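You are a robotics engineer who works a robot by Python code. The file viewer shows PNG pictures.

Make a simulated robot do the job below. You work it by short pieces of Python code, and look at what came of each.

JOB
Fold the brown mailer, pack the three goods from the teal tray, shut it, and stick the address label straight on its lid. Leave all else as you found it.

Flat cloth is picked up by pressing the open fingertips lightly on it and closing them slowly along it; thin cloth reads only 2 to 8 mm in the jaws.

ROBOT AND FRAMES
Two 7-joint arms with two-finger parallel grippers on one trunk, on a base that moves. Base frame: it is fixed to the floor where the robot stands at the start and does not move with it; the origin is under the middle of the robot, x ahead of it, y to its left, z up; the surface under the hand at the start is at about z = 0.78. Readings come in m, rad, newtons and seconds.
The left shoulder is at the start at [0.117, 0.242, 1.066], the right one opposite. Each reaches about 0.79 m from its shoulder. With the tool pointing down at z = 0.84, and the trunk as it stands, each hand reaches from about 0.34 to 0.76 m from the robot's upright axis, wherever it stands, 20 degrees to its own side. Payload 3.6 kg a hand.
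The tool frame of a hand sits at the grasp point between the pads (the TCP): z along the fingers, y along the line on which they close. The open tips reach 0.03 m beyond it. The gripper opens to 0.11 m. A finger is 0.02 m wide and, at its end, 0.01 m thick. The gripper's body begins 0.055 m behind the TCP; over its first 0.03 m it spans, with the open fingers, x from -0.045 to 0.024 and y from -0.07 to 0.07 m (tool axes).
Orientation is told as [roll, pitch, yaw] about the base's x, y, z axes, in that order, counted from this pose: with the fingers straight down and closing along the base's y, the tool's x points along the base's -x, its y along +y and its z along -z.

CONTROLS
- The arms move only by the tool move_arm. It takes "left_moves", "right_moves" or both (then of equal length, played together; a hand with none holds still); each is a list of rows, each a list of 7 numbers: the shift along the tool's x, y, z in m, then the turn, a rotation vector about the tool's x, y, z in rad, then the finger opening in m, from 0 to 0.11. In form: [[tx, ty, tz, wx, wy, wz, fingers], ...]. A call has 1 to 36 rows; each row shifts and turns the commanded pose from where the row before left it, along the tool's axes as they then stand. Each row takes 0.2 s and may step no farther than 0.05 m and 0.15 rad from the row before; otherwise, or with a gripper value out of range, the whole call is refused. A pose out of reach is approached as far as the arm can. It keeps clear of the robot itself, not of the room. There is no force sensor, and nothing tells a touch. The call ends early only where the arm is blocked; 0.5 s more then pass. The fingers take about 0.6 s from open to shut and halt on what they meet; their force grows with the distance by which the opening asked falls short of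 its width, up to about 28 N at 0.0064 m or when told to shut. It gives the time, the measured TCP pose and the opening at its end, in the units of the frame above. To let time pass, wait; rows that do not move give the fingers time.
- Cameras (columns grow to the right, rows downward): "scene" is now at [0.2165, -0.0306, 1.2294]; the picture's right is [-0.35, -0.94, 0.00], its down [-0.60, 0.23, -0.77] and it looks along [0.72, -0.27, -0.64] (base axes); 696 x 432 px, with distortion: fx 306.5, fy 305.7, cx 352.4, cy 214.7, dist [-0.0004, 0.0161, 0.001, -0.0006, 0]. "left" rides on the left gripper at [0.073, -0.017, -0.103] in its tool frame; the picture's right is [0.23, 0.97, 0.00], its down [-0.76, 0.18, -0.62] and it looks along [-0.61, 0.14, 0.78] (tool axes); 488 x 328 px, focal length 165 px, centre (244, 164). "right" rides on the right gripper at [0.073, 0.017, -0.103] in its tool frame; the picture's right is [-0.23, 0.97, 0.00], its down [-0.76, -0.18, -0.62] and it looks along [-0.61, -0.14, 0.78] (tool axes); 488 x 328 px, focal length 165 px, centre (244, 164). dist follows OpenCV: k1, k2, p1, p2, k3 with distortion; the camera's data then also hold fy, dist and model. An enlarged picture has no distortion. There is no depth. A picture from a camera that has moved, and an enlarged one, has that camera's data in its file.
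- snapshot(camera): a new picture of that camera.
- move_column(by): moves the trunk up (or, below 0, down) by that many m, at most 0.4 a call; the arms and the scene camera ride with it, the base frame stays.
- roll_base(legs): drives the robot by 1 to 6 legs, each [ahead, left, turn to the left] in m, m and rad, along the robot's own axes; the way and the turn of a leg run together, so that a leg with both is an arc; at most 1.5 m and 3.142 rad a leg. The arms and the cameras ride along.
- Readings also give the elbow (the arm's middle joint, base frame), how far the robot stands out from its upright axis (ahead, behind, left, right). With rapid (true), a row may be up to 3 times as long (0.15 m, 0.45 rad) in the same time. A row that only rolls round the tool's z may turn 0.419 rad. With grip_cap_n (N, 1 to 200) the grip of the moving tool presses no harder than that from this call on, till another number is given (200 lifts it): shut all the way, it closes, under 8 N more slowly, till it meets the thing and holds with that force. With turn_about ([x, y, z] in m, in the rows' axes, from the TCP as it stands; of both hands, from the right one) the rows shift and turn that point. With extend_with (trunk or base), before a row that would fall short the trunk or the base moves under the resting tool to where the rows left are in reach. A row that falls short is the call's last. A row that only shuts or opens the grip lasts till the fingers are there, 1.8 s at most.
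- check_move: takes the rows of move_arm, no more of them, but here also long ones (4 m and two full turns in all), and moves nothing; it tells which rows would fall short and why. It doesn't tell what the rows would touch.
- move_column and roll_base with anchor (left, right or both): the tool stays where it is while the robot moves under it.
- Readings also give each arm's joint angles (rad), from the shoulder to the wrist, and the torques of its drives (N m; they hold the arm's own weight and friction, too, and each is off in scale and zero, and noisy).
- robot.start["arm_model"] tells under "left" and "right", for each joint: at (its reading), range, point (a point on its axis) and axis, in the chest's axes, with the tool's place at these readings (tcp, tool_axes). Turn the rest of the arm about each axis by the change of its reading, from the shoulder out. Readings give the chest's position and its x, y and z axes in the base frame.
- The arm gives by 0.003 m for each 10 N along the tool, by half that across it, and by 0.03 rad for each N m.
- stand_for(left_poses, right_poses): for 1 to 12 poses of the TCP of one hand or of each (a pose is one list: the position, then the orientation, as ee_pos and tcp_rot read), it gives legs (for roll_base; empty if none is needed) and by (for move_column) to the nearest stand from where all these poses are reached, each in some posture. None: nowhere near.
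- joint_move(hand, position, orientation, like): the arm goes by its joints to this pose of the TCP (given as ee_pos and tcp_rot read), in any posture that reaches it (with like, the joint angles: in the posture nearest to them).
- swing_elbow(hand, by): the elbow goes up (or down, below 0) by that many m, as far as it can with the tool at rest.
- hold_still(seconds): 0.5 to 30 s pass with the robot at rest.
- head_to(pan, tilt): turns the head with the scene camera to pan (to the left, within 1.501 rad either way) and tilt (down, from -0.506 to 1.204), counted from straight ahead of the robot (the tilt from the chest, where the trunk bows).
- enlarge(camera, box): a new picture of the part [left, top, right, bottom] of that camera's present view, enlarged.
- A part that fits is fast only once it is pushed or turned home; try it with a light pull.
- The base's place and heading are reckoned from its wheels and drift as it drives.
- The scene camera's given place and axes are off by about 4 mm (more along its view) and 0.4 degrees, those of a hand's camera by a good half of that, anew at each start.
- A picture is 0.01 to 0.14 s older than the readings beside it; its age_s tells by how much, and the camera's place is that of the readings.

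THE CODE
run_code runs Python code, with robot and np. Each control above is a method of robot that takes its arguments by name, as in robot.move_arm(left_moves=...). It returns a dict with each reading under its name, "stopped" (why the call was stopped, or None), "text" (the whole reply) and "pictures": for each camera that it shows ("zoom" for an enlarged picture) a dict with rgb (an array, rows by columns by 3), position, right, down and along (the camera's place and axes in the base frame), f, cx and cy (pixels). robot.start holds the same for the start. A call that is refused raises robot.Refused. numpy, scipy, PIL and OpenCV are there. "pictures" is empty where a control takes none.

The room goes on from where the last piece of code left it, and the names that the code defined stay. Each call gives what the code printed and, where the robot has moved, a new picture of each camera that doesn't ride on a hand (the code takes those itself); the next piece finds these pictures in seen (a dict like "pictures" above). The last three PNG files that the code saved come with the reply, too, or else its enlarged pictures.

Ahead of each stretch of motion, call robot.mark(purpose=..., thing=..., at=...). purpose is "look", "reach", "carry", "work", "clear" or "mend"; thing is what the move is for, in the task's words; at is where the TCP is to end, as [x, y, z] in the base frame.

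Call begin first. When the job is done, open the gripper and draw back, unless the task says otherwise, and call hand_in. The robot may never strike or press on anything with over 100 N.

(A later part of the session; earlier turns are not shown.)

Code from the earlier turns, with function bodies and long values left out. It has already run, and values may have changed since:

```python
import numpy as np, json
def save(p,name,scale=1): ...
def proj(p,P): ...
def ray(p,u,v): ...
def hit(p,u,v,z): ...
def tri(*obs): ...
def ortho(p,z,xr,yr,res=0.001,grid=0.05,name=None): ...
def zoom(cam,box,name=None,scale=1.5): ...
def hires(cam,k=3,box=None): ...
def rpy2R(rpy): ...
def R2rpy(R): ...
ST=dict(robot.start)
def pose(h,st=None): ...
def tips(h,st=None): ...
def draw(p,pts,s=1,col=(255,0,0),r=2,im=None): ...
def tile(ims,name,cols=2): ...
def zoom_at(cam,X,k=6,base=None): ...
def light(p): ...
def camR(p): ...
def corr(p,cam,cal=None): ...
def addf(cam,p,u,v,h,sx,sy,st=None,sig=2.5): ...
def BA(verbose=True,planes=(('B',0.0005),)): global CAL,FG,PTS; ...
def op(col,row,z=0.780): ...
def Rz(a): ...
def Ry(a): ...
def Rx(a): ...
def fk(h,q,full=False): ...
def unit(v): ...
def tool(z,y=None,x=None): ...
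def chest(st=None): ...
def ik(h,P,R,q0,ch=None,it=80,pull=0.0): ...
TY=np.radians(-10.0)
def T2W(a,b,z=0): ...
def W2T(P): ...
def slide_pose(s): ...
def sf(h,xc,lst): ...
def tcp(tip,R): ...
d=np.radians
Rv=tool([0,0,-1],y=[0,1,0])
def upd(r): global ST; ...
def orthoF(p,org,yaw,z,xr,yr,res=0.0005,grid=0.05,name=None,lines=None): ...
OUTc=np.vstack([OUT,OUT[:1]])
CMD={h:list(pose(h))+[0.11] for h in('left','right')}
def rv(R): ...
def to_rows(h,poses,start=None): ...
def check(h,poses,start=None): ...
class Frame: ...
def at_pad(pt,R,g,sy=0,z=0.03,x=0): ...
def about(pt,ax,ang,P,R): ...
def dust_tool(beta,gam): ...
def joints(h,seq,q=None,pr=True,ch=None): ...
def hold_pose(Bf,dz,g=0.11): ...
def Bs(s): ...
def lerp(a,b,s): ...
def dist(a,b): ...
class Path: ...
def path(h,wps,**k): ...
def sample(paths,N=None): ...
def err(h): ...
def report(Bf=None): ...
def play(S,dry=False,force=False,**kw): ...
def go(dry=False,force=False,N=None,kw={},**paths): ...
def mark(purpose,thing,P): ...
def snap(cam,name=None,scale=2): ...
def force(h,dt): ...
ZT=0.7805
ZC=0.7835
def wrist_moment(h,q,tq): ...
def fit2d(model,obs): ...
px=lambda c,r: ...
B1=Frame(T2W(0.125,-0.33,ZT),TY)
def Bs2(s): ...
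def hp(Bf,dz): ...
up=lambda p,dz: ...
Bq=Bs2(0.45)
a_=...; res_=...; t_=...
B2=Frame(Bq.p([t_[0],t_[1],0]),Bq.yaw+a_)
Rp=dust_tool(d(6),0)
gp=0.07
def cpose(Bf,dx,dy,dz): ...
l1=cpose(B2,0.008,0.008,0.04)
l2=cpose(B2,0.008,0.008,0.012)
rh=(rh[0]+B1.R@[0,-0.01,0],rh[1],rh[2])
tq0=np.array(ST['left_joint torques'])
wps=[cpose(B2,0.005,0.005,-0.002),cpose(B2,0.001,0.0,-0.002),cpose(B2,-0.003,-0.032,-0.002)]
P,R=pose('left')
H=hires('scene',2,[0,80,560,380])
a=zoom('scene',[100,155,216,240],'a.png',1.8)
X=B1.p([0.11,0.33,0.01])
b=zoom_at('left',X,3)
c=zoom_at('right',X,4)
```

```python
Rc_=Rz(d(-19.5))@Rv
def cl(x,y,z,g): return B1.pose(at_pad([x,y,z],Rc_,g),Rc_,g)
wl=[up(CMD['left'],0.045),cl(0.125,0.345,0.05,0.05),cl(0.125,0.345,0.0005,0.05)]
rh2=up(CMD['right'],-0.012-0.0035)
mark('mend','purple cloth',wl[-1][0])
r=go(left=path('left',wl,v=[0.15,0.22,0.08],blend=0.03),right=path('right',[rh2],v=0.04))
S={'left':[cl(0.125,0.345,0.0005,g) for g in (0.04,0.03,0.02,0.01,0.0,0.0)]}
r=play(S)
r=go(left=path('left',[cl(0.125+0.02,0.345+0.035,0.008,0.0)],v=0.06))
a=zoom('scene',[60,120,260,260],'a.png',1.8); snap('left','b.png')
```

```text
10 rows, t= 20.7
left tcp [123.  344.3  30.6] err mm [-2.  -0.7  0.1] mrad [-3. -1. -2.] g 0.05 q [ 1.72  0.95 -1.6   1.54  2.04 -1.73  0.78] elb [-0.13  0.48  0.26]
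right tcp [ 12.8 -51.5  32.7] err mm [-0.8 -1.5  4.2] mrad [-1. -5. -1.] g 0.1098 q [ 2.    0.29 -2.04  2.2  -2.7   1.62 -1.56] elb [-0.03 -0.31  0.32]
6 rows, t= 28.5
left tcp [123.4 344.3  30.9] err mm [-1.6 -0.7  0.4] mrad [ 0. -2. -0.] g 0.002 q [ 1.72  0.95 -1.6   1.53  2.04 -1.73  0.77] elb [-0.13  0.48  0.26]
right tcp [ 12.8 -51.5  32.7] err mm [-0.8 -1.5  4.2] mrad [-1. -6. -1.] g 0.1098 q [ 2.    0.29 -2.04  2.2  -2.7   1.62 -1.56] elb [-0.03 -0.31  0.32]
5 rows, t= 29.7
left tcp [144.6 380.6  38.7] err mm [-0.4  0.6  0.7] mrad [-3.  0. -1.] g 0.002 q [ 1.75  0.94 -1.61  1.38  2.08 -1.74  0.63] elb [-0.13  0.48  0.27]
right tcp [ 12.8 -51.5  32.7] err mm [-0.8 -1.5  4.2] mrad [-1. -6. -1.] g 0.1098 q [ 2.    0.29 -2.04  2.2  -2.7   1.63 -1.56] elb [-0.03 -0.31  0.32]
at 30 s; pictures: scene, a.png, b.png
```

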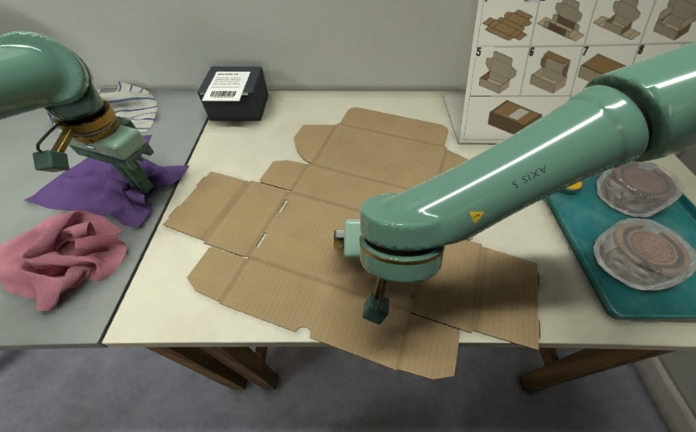

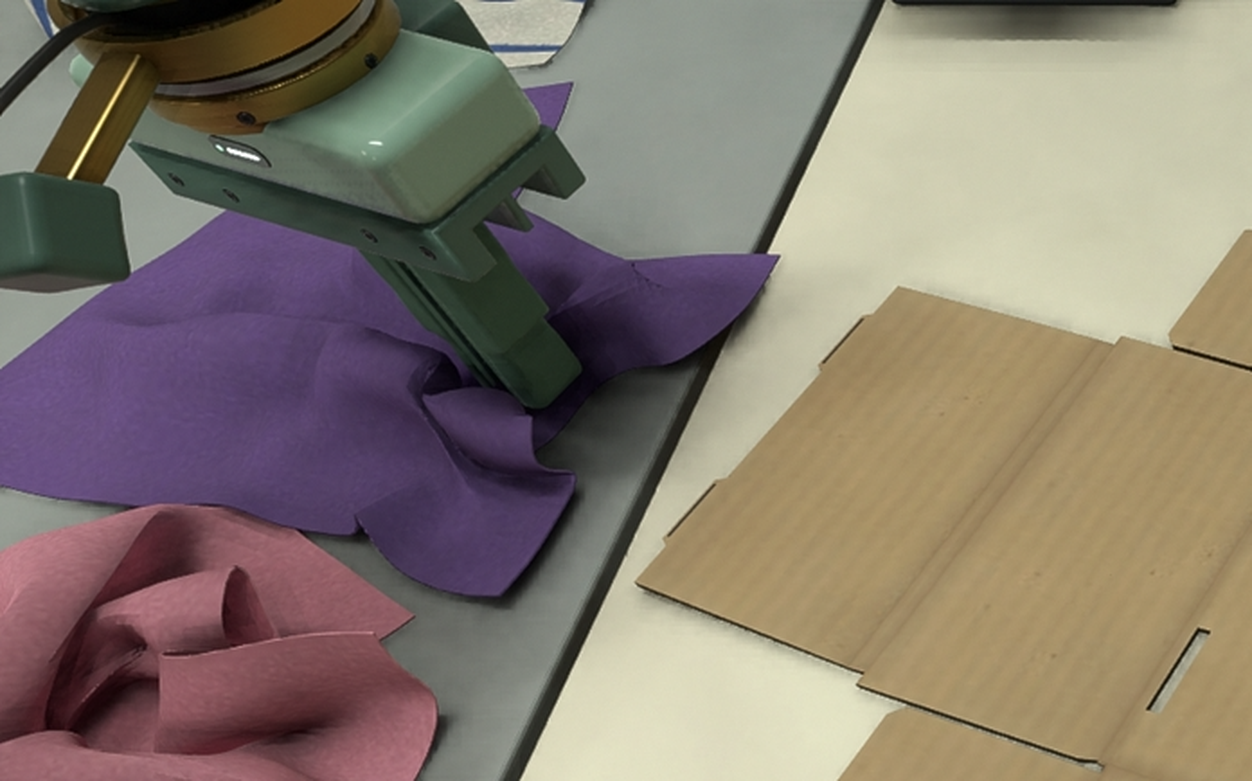

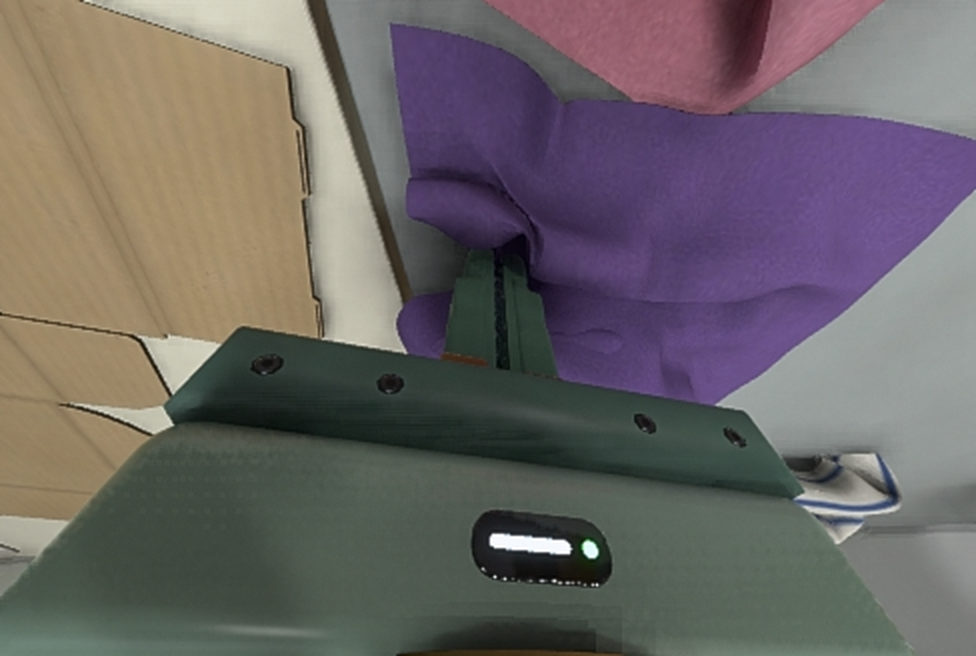

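```python
mark('mend','purple cloth',cl(0.175,0.405,0.006,0)[0])
r=go(left=path('left',[cl(0.175,0.405,0.008,0.0)],v=0.08))
H=hires('scene',2,[130,80,560,380])
im=orthoF(corr(H,'scene'),B1.o,TY,ZC,(-0.22,0.42),(-0.35,0.62),res=0.0007,name='a.png',lines=[OUTc]);
```

```text
4 rows, t= 30.8
left tcp [174.6 404.9  37.4] err mm [-0.4 -0.1 -0.6] mrad [-5. -1. -2.] g 0.002 q [ 1.74  0.86 -1.58  1.14  2.09 -1.75  0.48] elb [-0.11  0.46  0.26]
right tcp [ 12.8 -51.5  32.7] err mm [-0.8 -1.5  4.2] mrad [-1. -5. -1.] g 0.1098 q [ 2.    0.29 -2.04  2.2  -2.7   1.63 -1.56] elb [-0.03 -0.31  0.32]
at 31 s; pictures: scene, a.png
```

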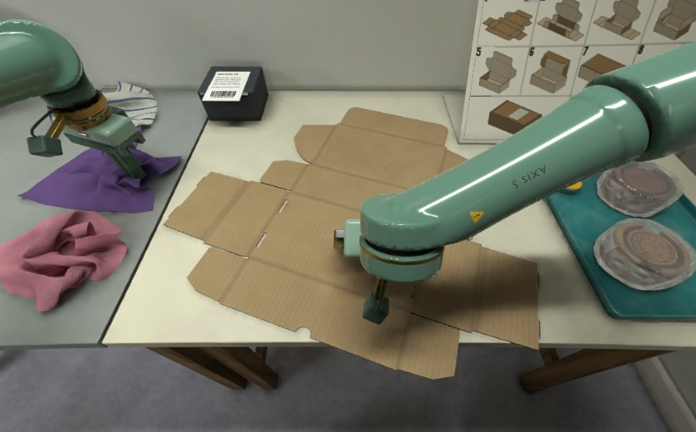

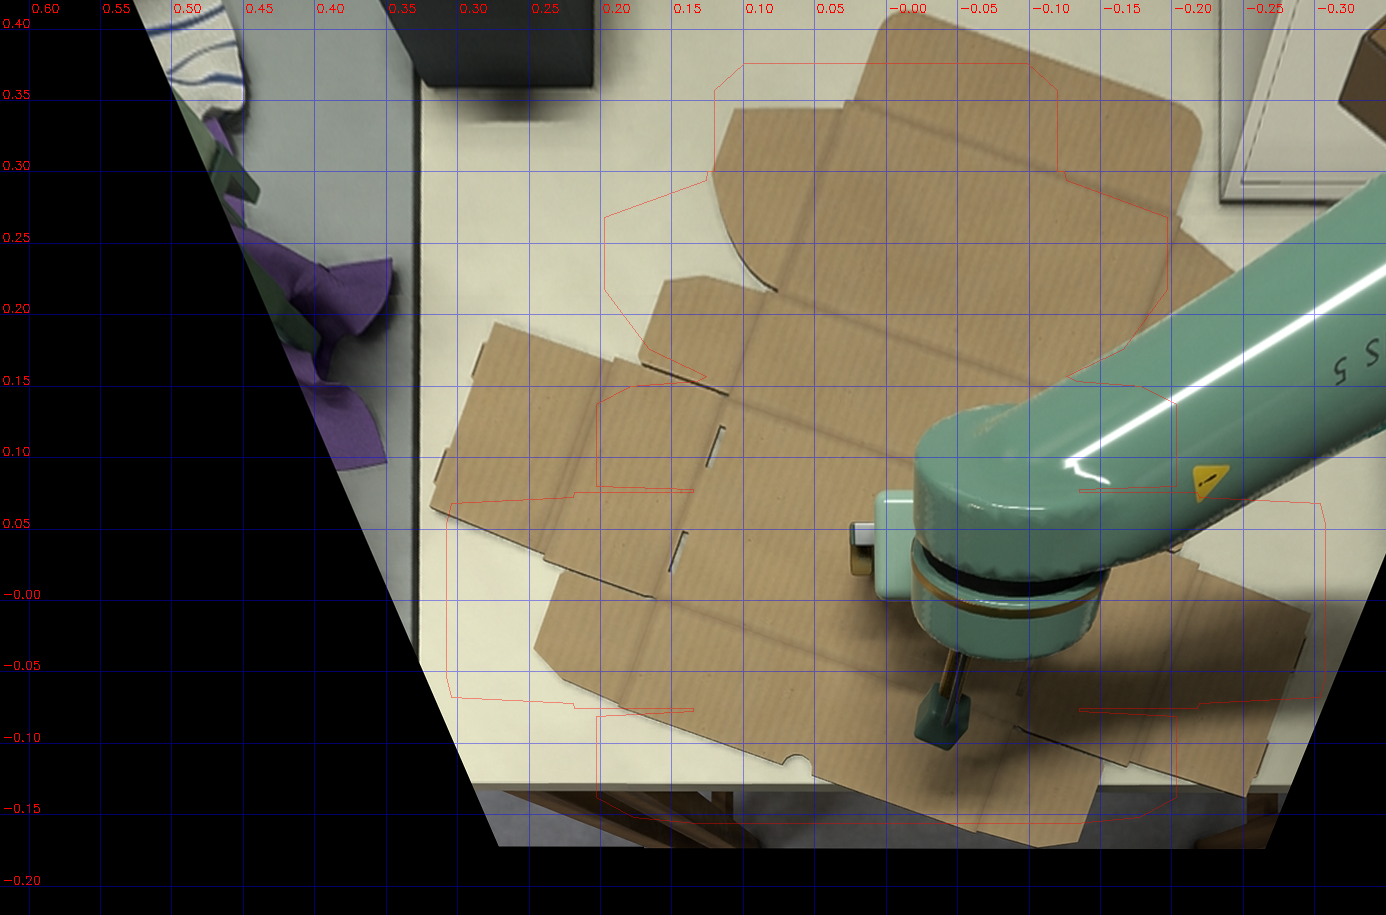

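```python
t_,a_,res_=fit2d([(-0.076,0.1345),(0.076,0.1345),(-0.076,-0.1345),(0.3,0.12)],[px(655,598),px(727,393),px(1015,727),px(853,103)])
B2=Frame(B1.p([t_[0],t_[1],0]),TY+a_); print(t_,np.degrees(a_),res_)
mark('clear','purple cloth',cl(0.175,0.405,0.06,0)[0])
wl=[cl(0.175,0.405,0.012,0.035),cl(0.17,0.39,0.07,0.05),cpose(B2,0.008,0.012,0.05),cpose(B2,0.006,0.005,0.008)]
r=go(left=path('left',wl,v=[0.05,0.15,0.22,0.1],blend=[0.003,0.03,0.03]),right=path('right',[up(CMD['right'],0.002)],v=0.04))
pole=B1.p([0.035,-0.07,0])
def Brot(Bf,pole,ang): return Frame(pole+Rz(ang)@(Bf.o-pole),Bf.yaw+ang)
wl=[cpose(B2,0.004,0.003,-0.0015)]+[cpose(Brot(B2,pole,-a_*s),-0.0005,0.001,-0.0015) for s in (0.02,0.25,0.5,0.75,1.0)]
mark('carry','brown mailer',wl[-1][0])
r=go(left=path('left',wl,v=[0.04,0.04,0.07,0.07,0.07,0.07],blend=[0.002,0.003,0.01,0.01,0.01]))
H=hires('scene',2,[0,80,560,380])
im=orthoF(corr(H,'scene'),B1.o,TY,ZC,(-0.22,0.42),(-0.35,0.62),res=0.0007,name='a.png',lines=[OUTc]);
snap('left','b.png')
```

```text
[0.02721036 0.01012628] -19.622731068996405 [[-0.6  0.8]
 [-0.9  0.2]
 [-0.6 -0.5]
 [ 2.2 -0.5]]
12 rows, t= 33.8
left tcp [171.8 146.   44.3] err mm [-0.9  0.6  1.8] mrad [-1. -2.  4.] g 0.0699 q [ 1.78  0.45 -1.64  1.25  2.15 -1.7   0.97] elb [-0.04  0.35  0.27]
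right tcp [ 12.9 -51.4  32.8] err mm [-0.7 -1.4  2.3] mrad [ 1. -3. -1.] g 0.1098 q [ 2.    0.29 -2.04  2.2  -2.69  1.62 -1.56] elb [-0.03 -0.31  0.32]
10 rows, t= 36.3
left tcp [ 85.5 175.5  34.2] err mm [-0.2  0.3  1.2] mrad [-1. -6. -1.] g 0.0698 q [ 1.81  0.73 -1.72  1.77  2.02 -1.56  1.5 ] elb [-0.08  0.43  0.27]
right tcp [ 12.6 -51.2  32.8] err mm [-1.1 -1.2  2.3] mrad [ 0. -1.  2.] g 0.1098 q [ 2.    0.29 -2.04  2.2  -2.69  1.62 -1.57] elb [-0.03 -0.31  0.32]
at 36 s; pictures: scene, a.png, b.png
```

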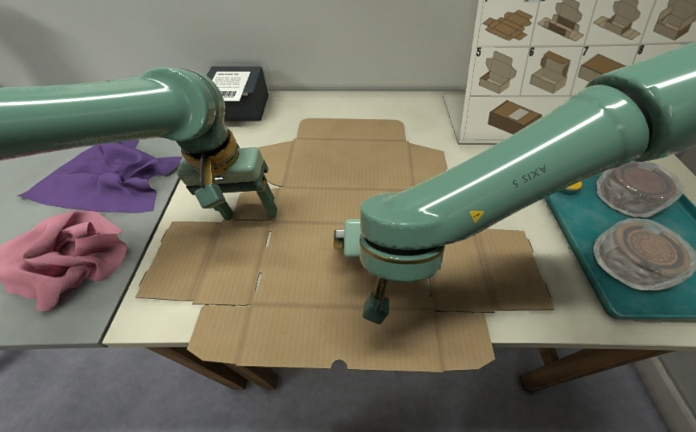

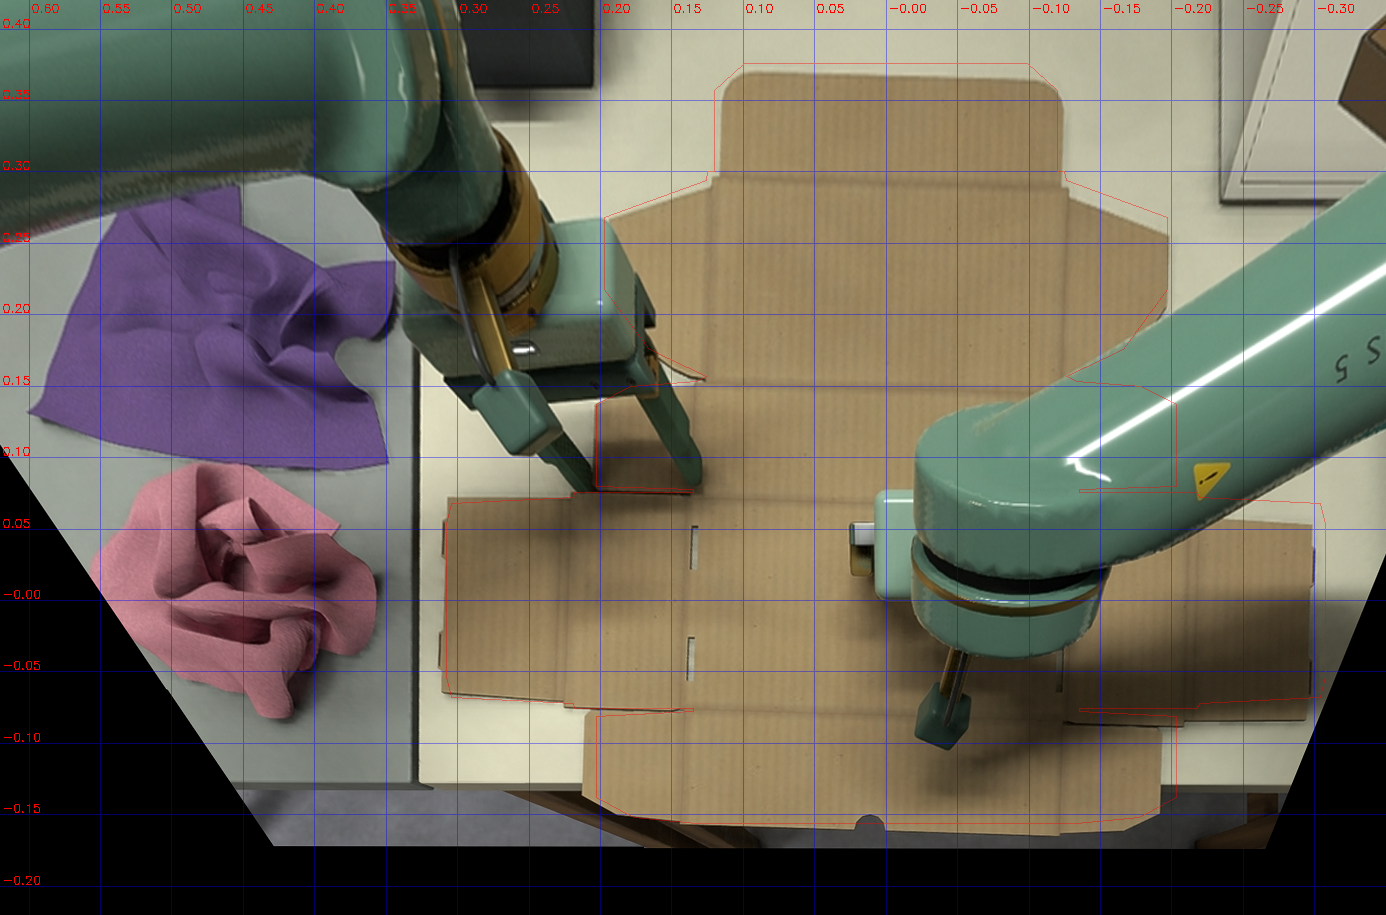

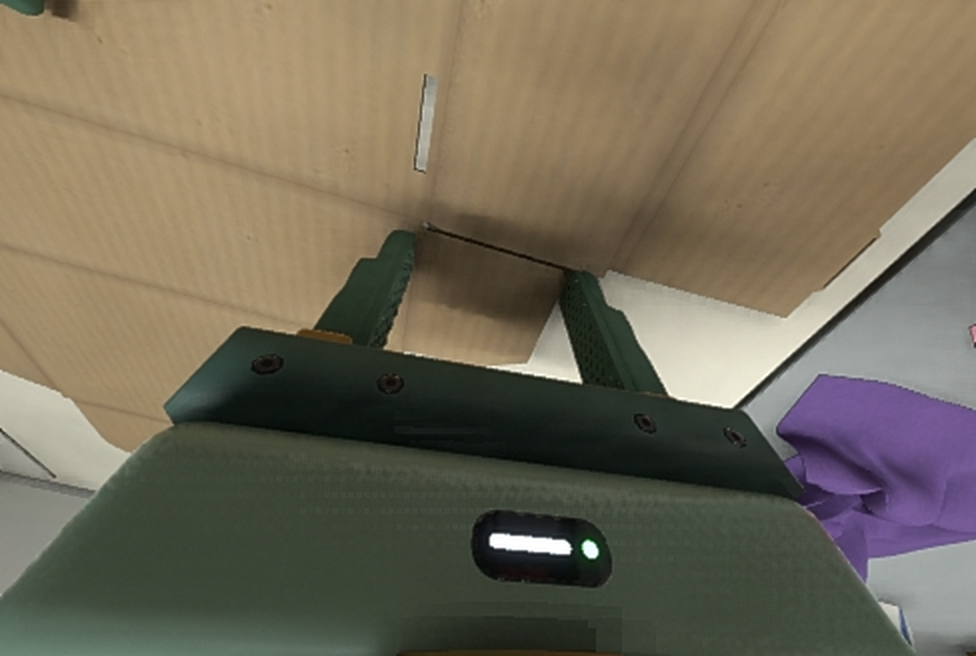

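```python
t_,a_,res_=fit2d([(-0.076,0.1345),(0.076,0.1345),(-0.076,-0.1345),(0.3,0.12),(0.3,-0.12)],[px(683,710),px(690,492),px(1065,722),px(719,176),px(1063,186)])
B=Frame(B1.p([t_[0],t_[1],0]),TY+a_); print(t_,np.degrees(a_),res_)
def dpose(Y,Z,beta,g=0.07,X=0.238):
    R=dust_tool(d(beta),0); return B.pose(at_pad([X,Y,Z],R,g,1),R,g)
wl=[cpose(B,0.008,0.008,0.02),dpose(0.207,0.025,6,X=0.2),dpose(0.205,0.010,6)]
mark('reach','brown mailer',wl[-1][0])
r=go(left=path('left',wl,v=[0.08,0.2,0.08],blend=0.015),right=path('right',[up(CMD['right'],-0.003)],v=0.04))
report(B)
H=hires('left',3,[100,40,400,220])
orthoF(corr(H,'left'),B.o,B.yaw,ZC,(0.10,0.32),(0.05,0.32),res=0.00025,grid=0.01,name='a.png',lines=[OUTc]);
P,R=pose('left'); print('pad corner',B.inv(P+R@[0,0.035,0.03]))
```

```text
[-0.00564408  0.00565372] -1.8263662598327732 [[-0.3  0.6]
 [-1.   0.7]
 [-0.5 -0.9]
 [ 1.2 -0.7]
 [ 0.6  0.3]]
8 rows, t= 38.4
left tcp [237.3 170.4  43.2] err mm [-0.4 -0.9 -0.3] mrad [ 2. -0. -4.] g 0.0699 q [ 1.76  0.3  -1.6   0.81  2.17 -1.71  0.99] elb [-0.03  0.3   0.26]
right tcp [ 12.5 -51.1  32.6] err mm [-1.2 -1.1  5.1] mrad [ 1. -5. -1.] g 0.1098 q [ 2.    0.29 -2.04  2.2  -2.7   1.62 -1.56] elb [-0.03 -0.31  0.32]
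left tcp [237.6 172.4  43.2] err mm [-0.4 -0.9 -0.3] mrad [ 2. -0. -4.] g 0.0699 q [ 1.76  0.3  -1.6   0.81  2.17 -1.71  0.99] elb [-0.03  0.3   0.26]
right tcp [ 19.9 -56.2  32.6] err mm [-1.2 -1.2  5.1] mrad [ 1. -5. -1.] g 0.1098 q [ 2.    0.29 -2.04  2.2  -2.7   1.62 -1.56] elb [-0.01 -0.32  0.32]
pad corner [0.23770449 0.20412723 0.00976037]
at 38 s; pictures: scene, a.png
```

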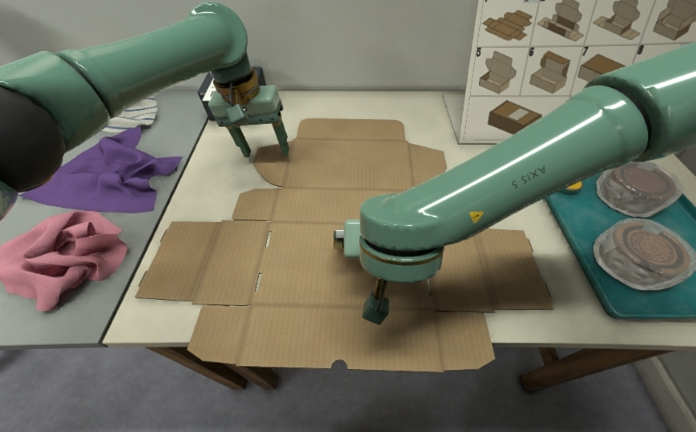

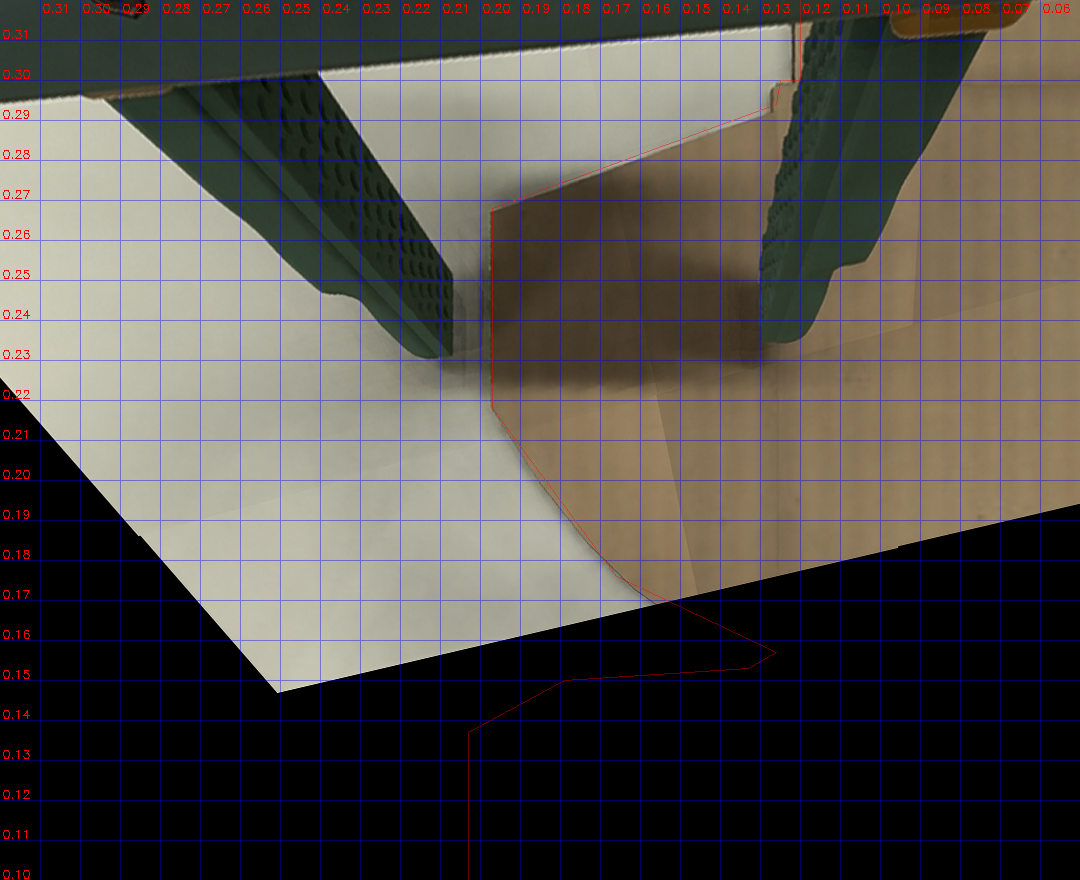

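```python
Yc,Rd=0.1240,0.0730
def dl(phi,beta,inter=0.002,g=0.07):
    return dpose(Yc+(Rd-inter)*np.cos(d(phi)),0.0003+(Rd-inter)*np.sin(d(phi)),beta,g)
wl=[dpose(0.200,0.0003,6),dl(0,6)]
mark('work','brown mailer',dl(22,28)[0])
r=go(left=path('left',wl,v=[0.04,0.02],blend=0.001,ease=0.15))
wl=[dl(5,8),dl(10,13,0.0025),dl(16,20,0.003),dl(22,28,0.003)]
r=go(left=path('left',wl,v=0.035,w=0.5,blend=0.003,ease=0.2))
snap('left','a.png'); zoom('scene',[200,90,380,200],'b.png')
```

```text
4 rows, t= 39.5
left tcp [236.4 163.   35.5] err mm [-1.1  1.7  1.7] mrad [ 6. -4. -2.] g 0.0708 q [ 1.74  0.28 -1.6   0.79  2.15 -1.7   0.99] elb [-0.03  0.3   0.25]
right tcp [ 12.9 -51.1  32.7] err mm [-0.8 -1.1  5.2] mrad [ 1. -6. -3.] g 0.1099 q [ 2.    0.29 -2.04  2.19 -2.7   1.62 -1.56] elb [-0.03 -0.31  0.32]
7 rows, t= 41.4
left tcp [237.1 169.7  72. ] err mm [-0.6 -0.3  2.6] mrad [-3. -2. -1.] g 0.0702 q [ 1.69  0.41 -1.39  0.8   2.37 -1.68  0.81] elb [-0.04  0.34  0.25]
right tcp [ 13.  -51.1  32.6] err mm [-0.7 -1.1  5.1] mrad [-0. -6. -3.] g 0.1099 q [ 2.    0.29 -2.04  2.19 -2.7   1.63 -1.56] elb [-0.03 -0.31  0.32]
at 41 s; pictures: scene, a.png, b.png
```

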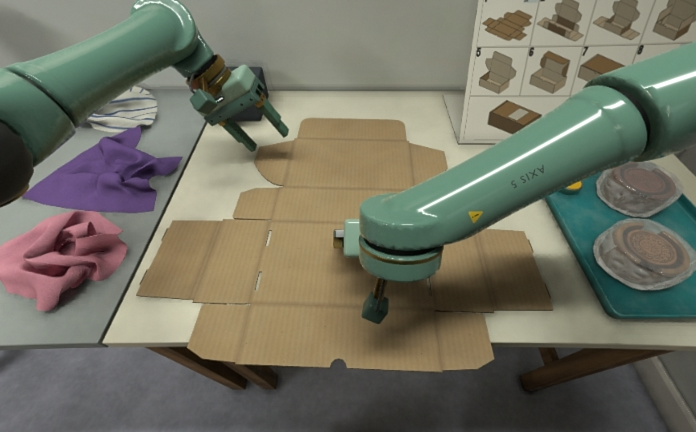

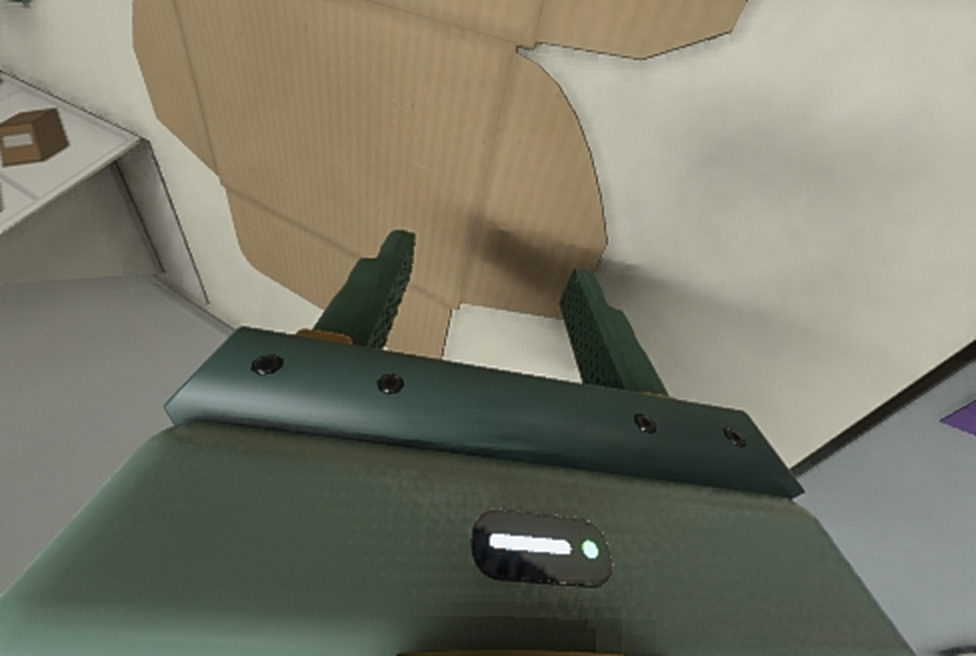

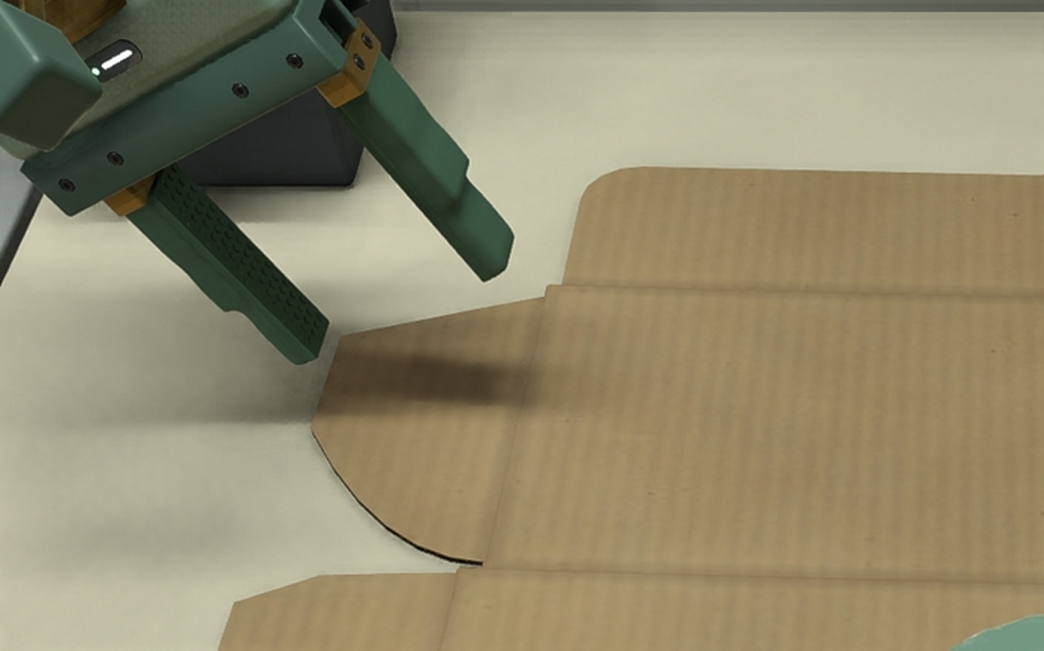

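```python
H=hires('left',3,[60,0,400,200]); HS=hires('scene',4,[130,100,560,380])
orthoF(corr(H,'left'),B.o,B.yaw,ZC,(0.10,0.38),(-0.15,0.25),res=0.0003,grid=0.02,name='a.png',lines=[OUTc]);
orthoF(corr(HS,'scene'),B.o,B.yaw,ZC,(-0.18,0.40),(-0.33,0.33),name='b.png',lines=[OUTc]);
print(ST['left_joint torques'],ST['right_joint torques'])
p=zoom_at('right',B.p([0.23,0.18,0.003]),5); save(p,'c.png',2)
```

```text
[19.07, 0.54, 5.61, 0.74, 0.34, 0.38, 0.04] [9.17, 0.73, 3.36, 0.52, 0.07, -0.71, -0.01]
at 41 s; pictures: a.png, b.png, c.png
```

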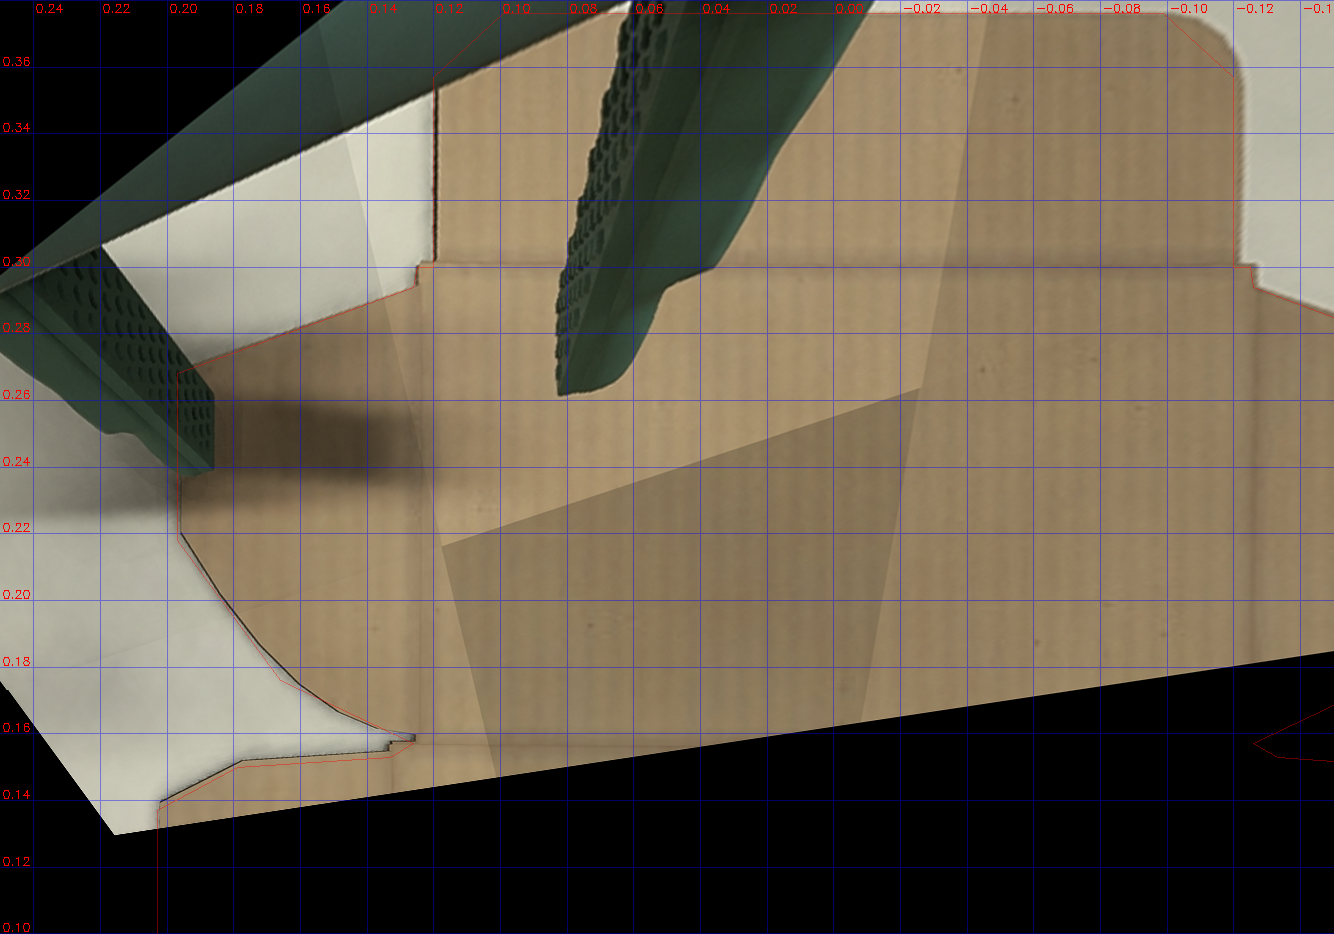

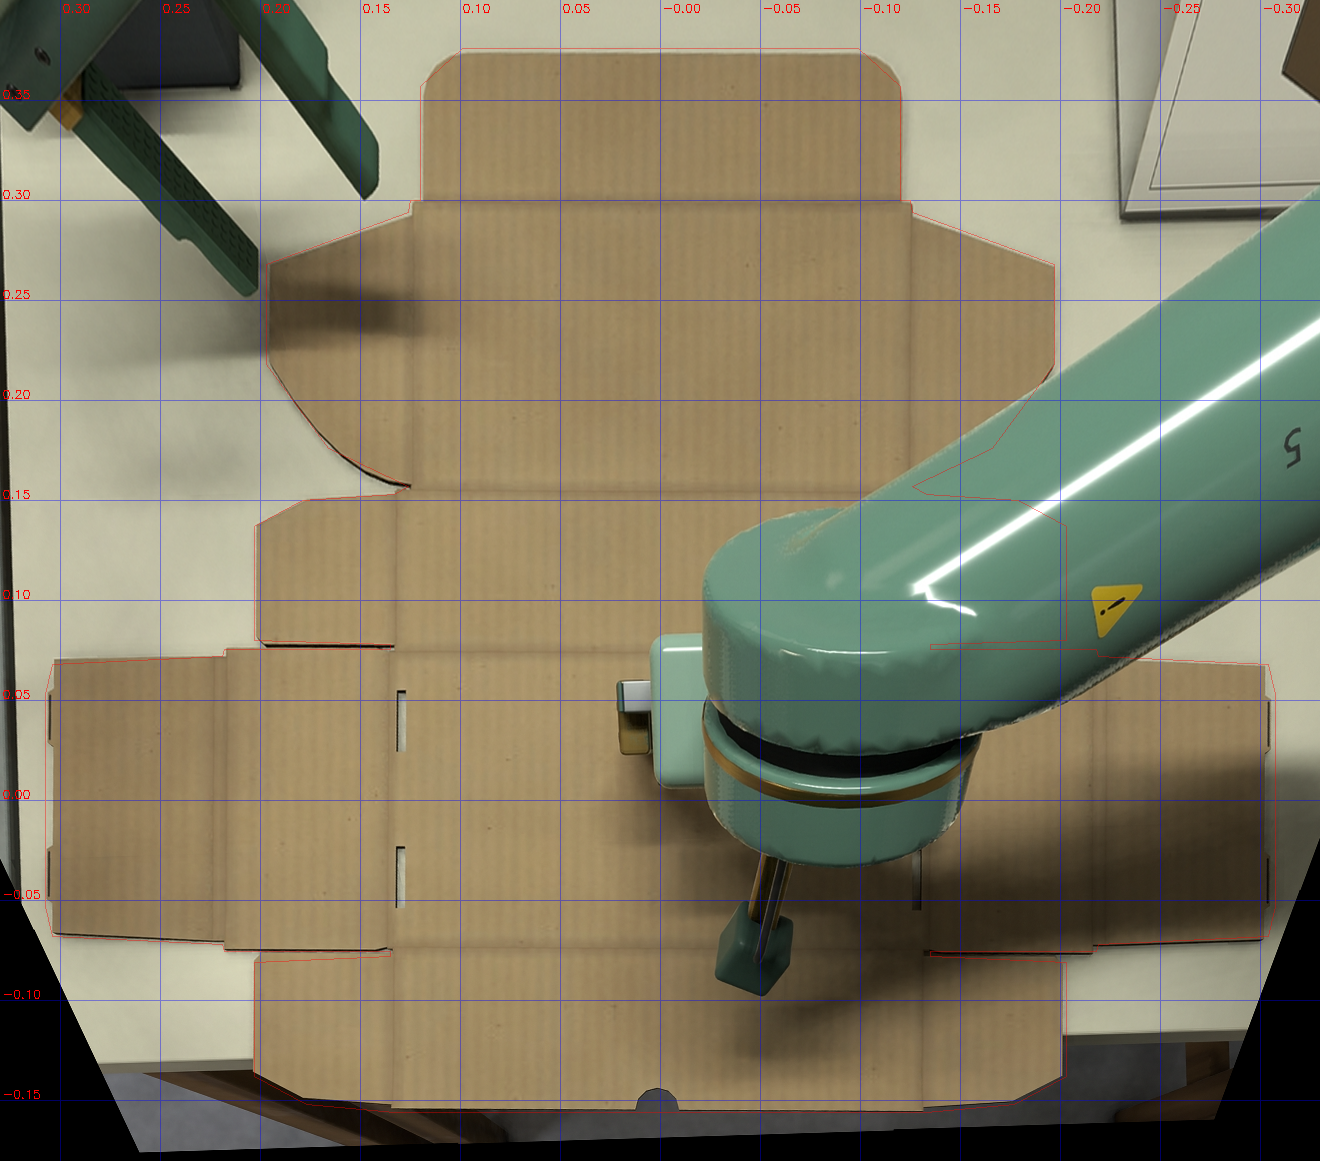

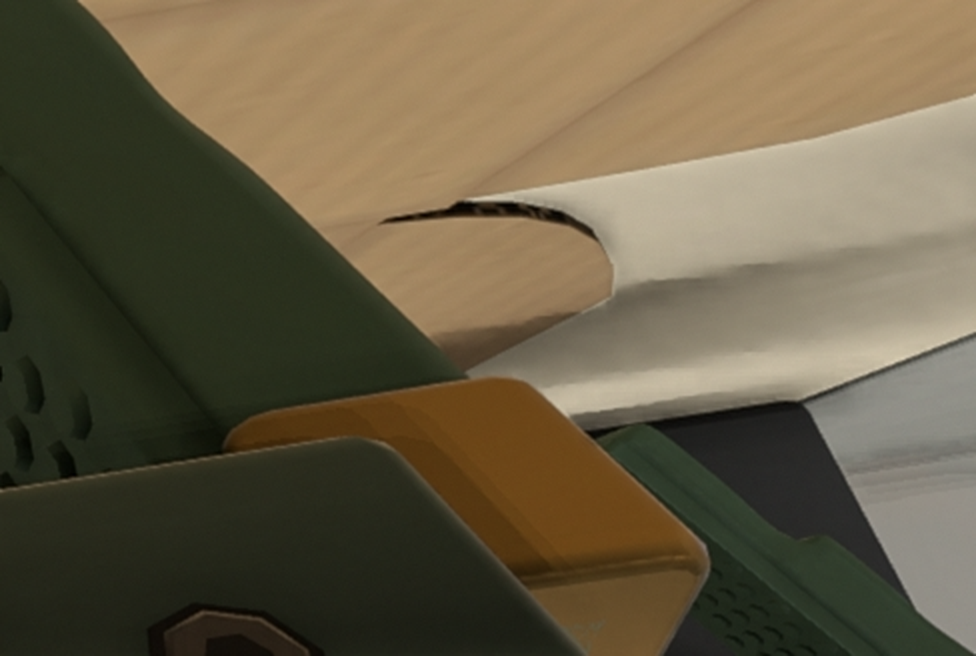

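```python
Rd=0.0720
wl=[dpose(0.203,0.015,10,0.085),dpose(0.200,0.004,3,0.085),dpose(0.1995,-0.0025,3,0.085)]
mark('mend','brown mailer',wl[-1][0])
r=go(left=path('left',wl,v=[0.08,0.06,0.03],blend=0.004),right=path('right',[up(CMD['right'],-0.002)],v=0.04))
P,R=pose('left'); print('pad corner',B.inv(P+R@[0,0.0425,0.03]),'inner',B.inv(P+R@[0,-0.0425,0.03]))
def shut(p): return (p[0],p[1],0.0)
c=CMD['left']
S=[shut(c)]
gq=0.080
arc=Path(shut(c),[shut(dl(ph,be,it,gq)) for ph,be,it in((3,3,0.0005),(8,3,0.001),(15,5,0.001),(25,9,0.0015),(37,13,0.002),(50,17,0.002),(62,20,0.002),(75,22,0.002))],v=[0.03,0.04,0.05]+[0.07]*5,blend=0.004,ease=0.2)
S+=sample({'left':arc})['left']
mark('work','brown mailer',S[-1][0])
r=play({'left':S},grip_cap_n=3)
snap('left','a.png'); zoom('scene',[200,70,380,200],'b.png')
```

```text
7 rows, t= 42.8
left tcp [237.6 156.3  32.3] err mm [ 0.3 -0.3  2.6] mrad [-1. -1. -2.] g 0.085 q [ 1.76  0.24 -1.64  0.77  2.14 -1.71  1.01] elb [-0.02  0.29  0.26]
right tcp [ 12.8 -51.2  32.5] err mm [-0.9 -1.2  7. ] mrad [ 1. -8. -3.] g 0.1099 q [ 2.    0.29 -2.04  2.2  -2.7   1.63 -1.56] elb [-0.03 -0.3   0.32]
pad corner [2.38383203e-01 1.99192605e-01 9.06956398e-05] inner [0.23824366 0.11431207 0.00459358]
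11 rows, t= 50.3
left tcp [235.1 114.9 111.2] err mm [-0.8  0.6  0.5] mrad [-2. -1.  0.] g 0.0498 q [ 1.82  0.3  -1.5   0.83  2.37 -1.71  1.  ] elb [-0.02  0.31  0.28]
right tcp [ 12.9 -51.4  32.5] err mm [-0.7 -1.4  7. ] mrad [ -0. -11.  -6.] g 0.1099 q [ 2.    0.29 -2.04  2.2  -2.7   1.63 -1.56] elb [-0.03 -0.31  0.32]
at 52 s; pictures: scene, a.png, b.png
```

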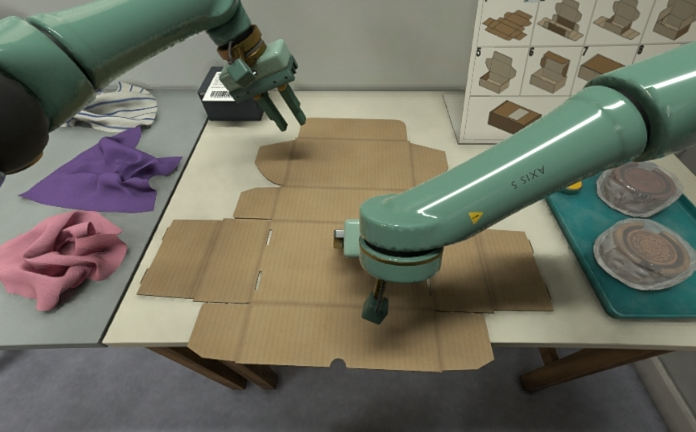

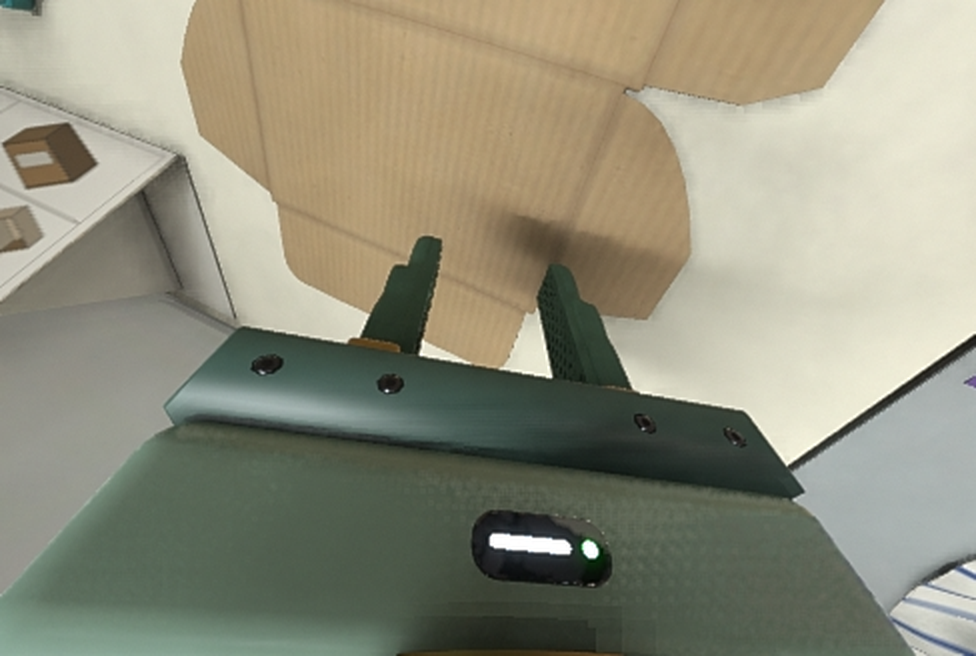

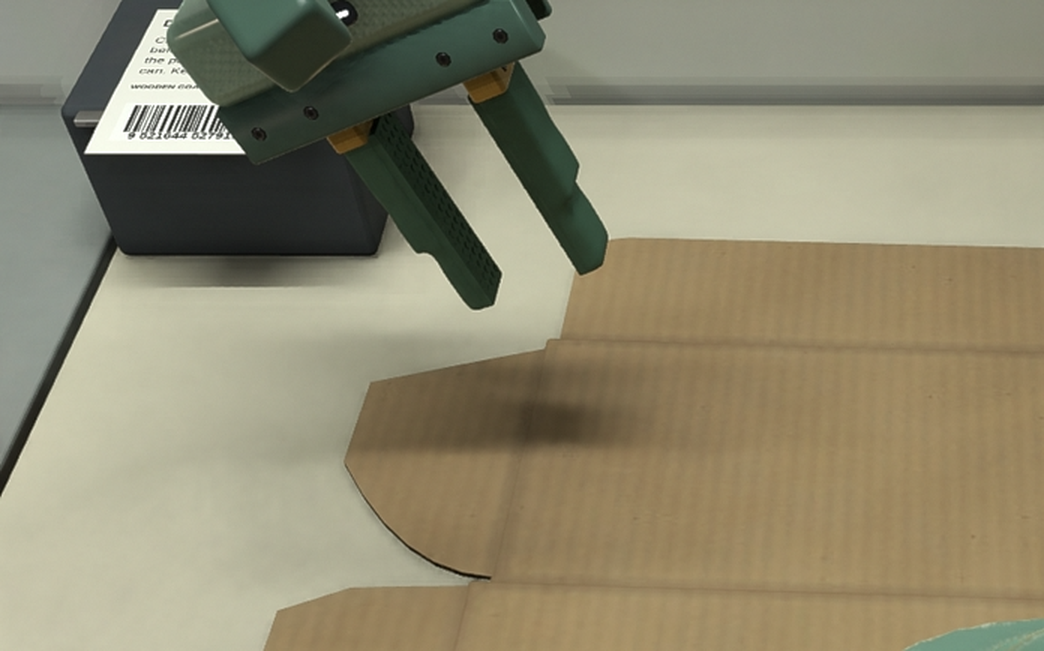

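```python
def fit_B(Bf,pts_px,model,res,xtop,yleft):
    t,a,rs=fit2d(model,[(xtop-r*res,yleft-c*res) for c,r in pts_px]); print('shift',np.round(t*1000,1),'deg',round(np.degrees(a),2),'res',rs.tolist())
    return Frame(Bf.p([t[0],t[1],0]),Bf.yaw+a)
HS=hires('scene',4,[130,100,560,380])
orthoF(corr(HS,'scene'),B.o,B.yaw,ZC,(-0.18,0.40),(-0.33,0.33),name='a.png',lines=[OUTc]);
HF=np.array([-0.0745,0,0.002])
Rf=tool([0.42,-0.40,-0.81],x=[-1,0.3,0])
def fw(phi,rad,off=0.0,Y=0.095,R=Rf):
    # tip's leading edge at radius rad on the wall's outer face at angle phi
    e=np.array([-np.cos(d(phi)),0,np.sin(d(phi))]); n=np.array([-np.sin(d(phi)),0,-np.cos(d(phi))])
    cs=[R@np.array([sx*0.01,sy*0.008,0.03]) for sx in(1,-1) for sy in(1,-1)]
    lead=min(cs,key=lambda c:c@n)
    return B.pose(HF+[0,Y,0]+e*rad+n*(0.002+off)-lead*[1,0,1]-0.03*R[:,2]*[0,1,0],R,0.0)
seqL=[B.pose([-0.10,0.16,0.12],Rf,0),B.pose([-0.19,0.11,0.03],Rf,0),fw(-16,0.079),fw(10,0.075),fw(45,0.07),fw(90,0.062),fw(125,0.06)]
Rh2=Ry(-d(4))@Rv
hv=B.pose(at_pad([0.022,-0.056,0.003-0.006],Rh2,0.11,0,x=0.01),Rh2,0.11)
print(robot.check_move(left_moves=to_rows('left',seqL),right_moves=to_rows('right',[hv]*len(seqL)))['text'])
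joints('left',seqL); joints('right',[hv])
```

```text
left hand would fall short: row 1, 2, 3, 4, 5, 6, 7 (row 1: joint 4 at its end (1 is at the shoulder); short by 0.073 m and 0.105 rad; the last pose is in reach with the trunk moved by 0.1 m; with extend_with the robot looks for a place from which the rows are in reach)
[ 2.04  1.44 -1.85  2.49  1.44 -1.21  1.61] 0.1764 elbow [-0.267  0.546  0.292]
[ 1.32  1.36 -2.03  2.49  0.53 -1.52  1.99] 0.3079 elbow [-0.264  0.54   0.23 ]
[ 1.29  1.04 -2.02  2.49  0.5  -1.53  2.14] 0.1672 elbow [-0.188  0.496  0.18 ]
[ 1.45  1.16 -2.02  2.49  0.66 -1.55  2.12] 0.2425 elbow [-0.202  0.516  0.218]
[ 1.76  1.2  -1.99  2.49  0.95 -1.45  2.1 ] 0.2536 elbow [-0.199  0.522  0.264]
[ 1.96  1.03 -1.96  2.49  1.11 -1.31  2.09] 0.1591 elbow [-0.153  0.495  0.296]
[ 1.94  0.95 -1.98  2.49  1.08 -1.22  2.02] 0.0835 elbow [-0.133  0.48   0.295]
[ 1.65  0.4  -1.58  1.89 -2.44  1.88 -2.21] 0.0 elbow [-0.04  -0.336  0.228]
at 53 s; pictures: scene, a.png
```

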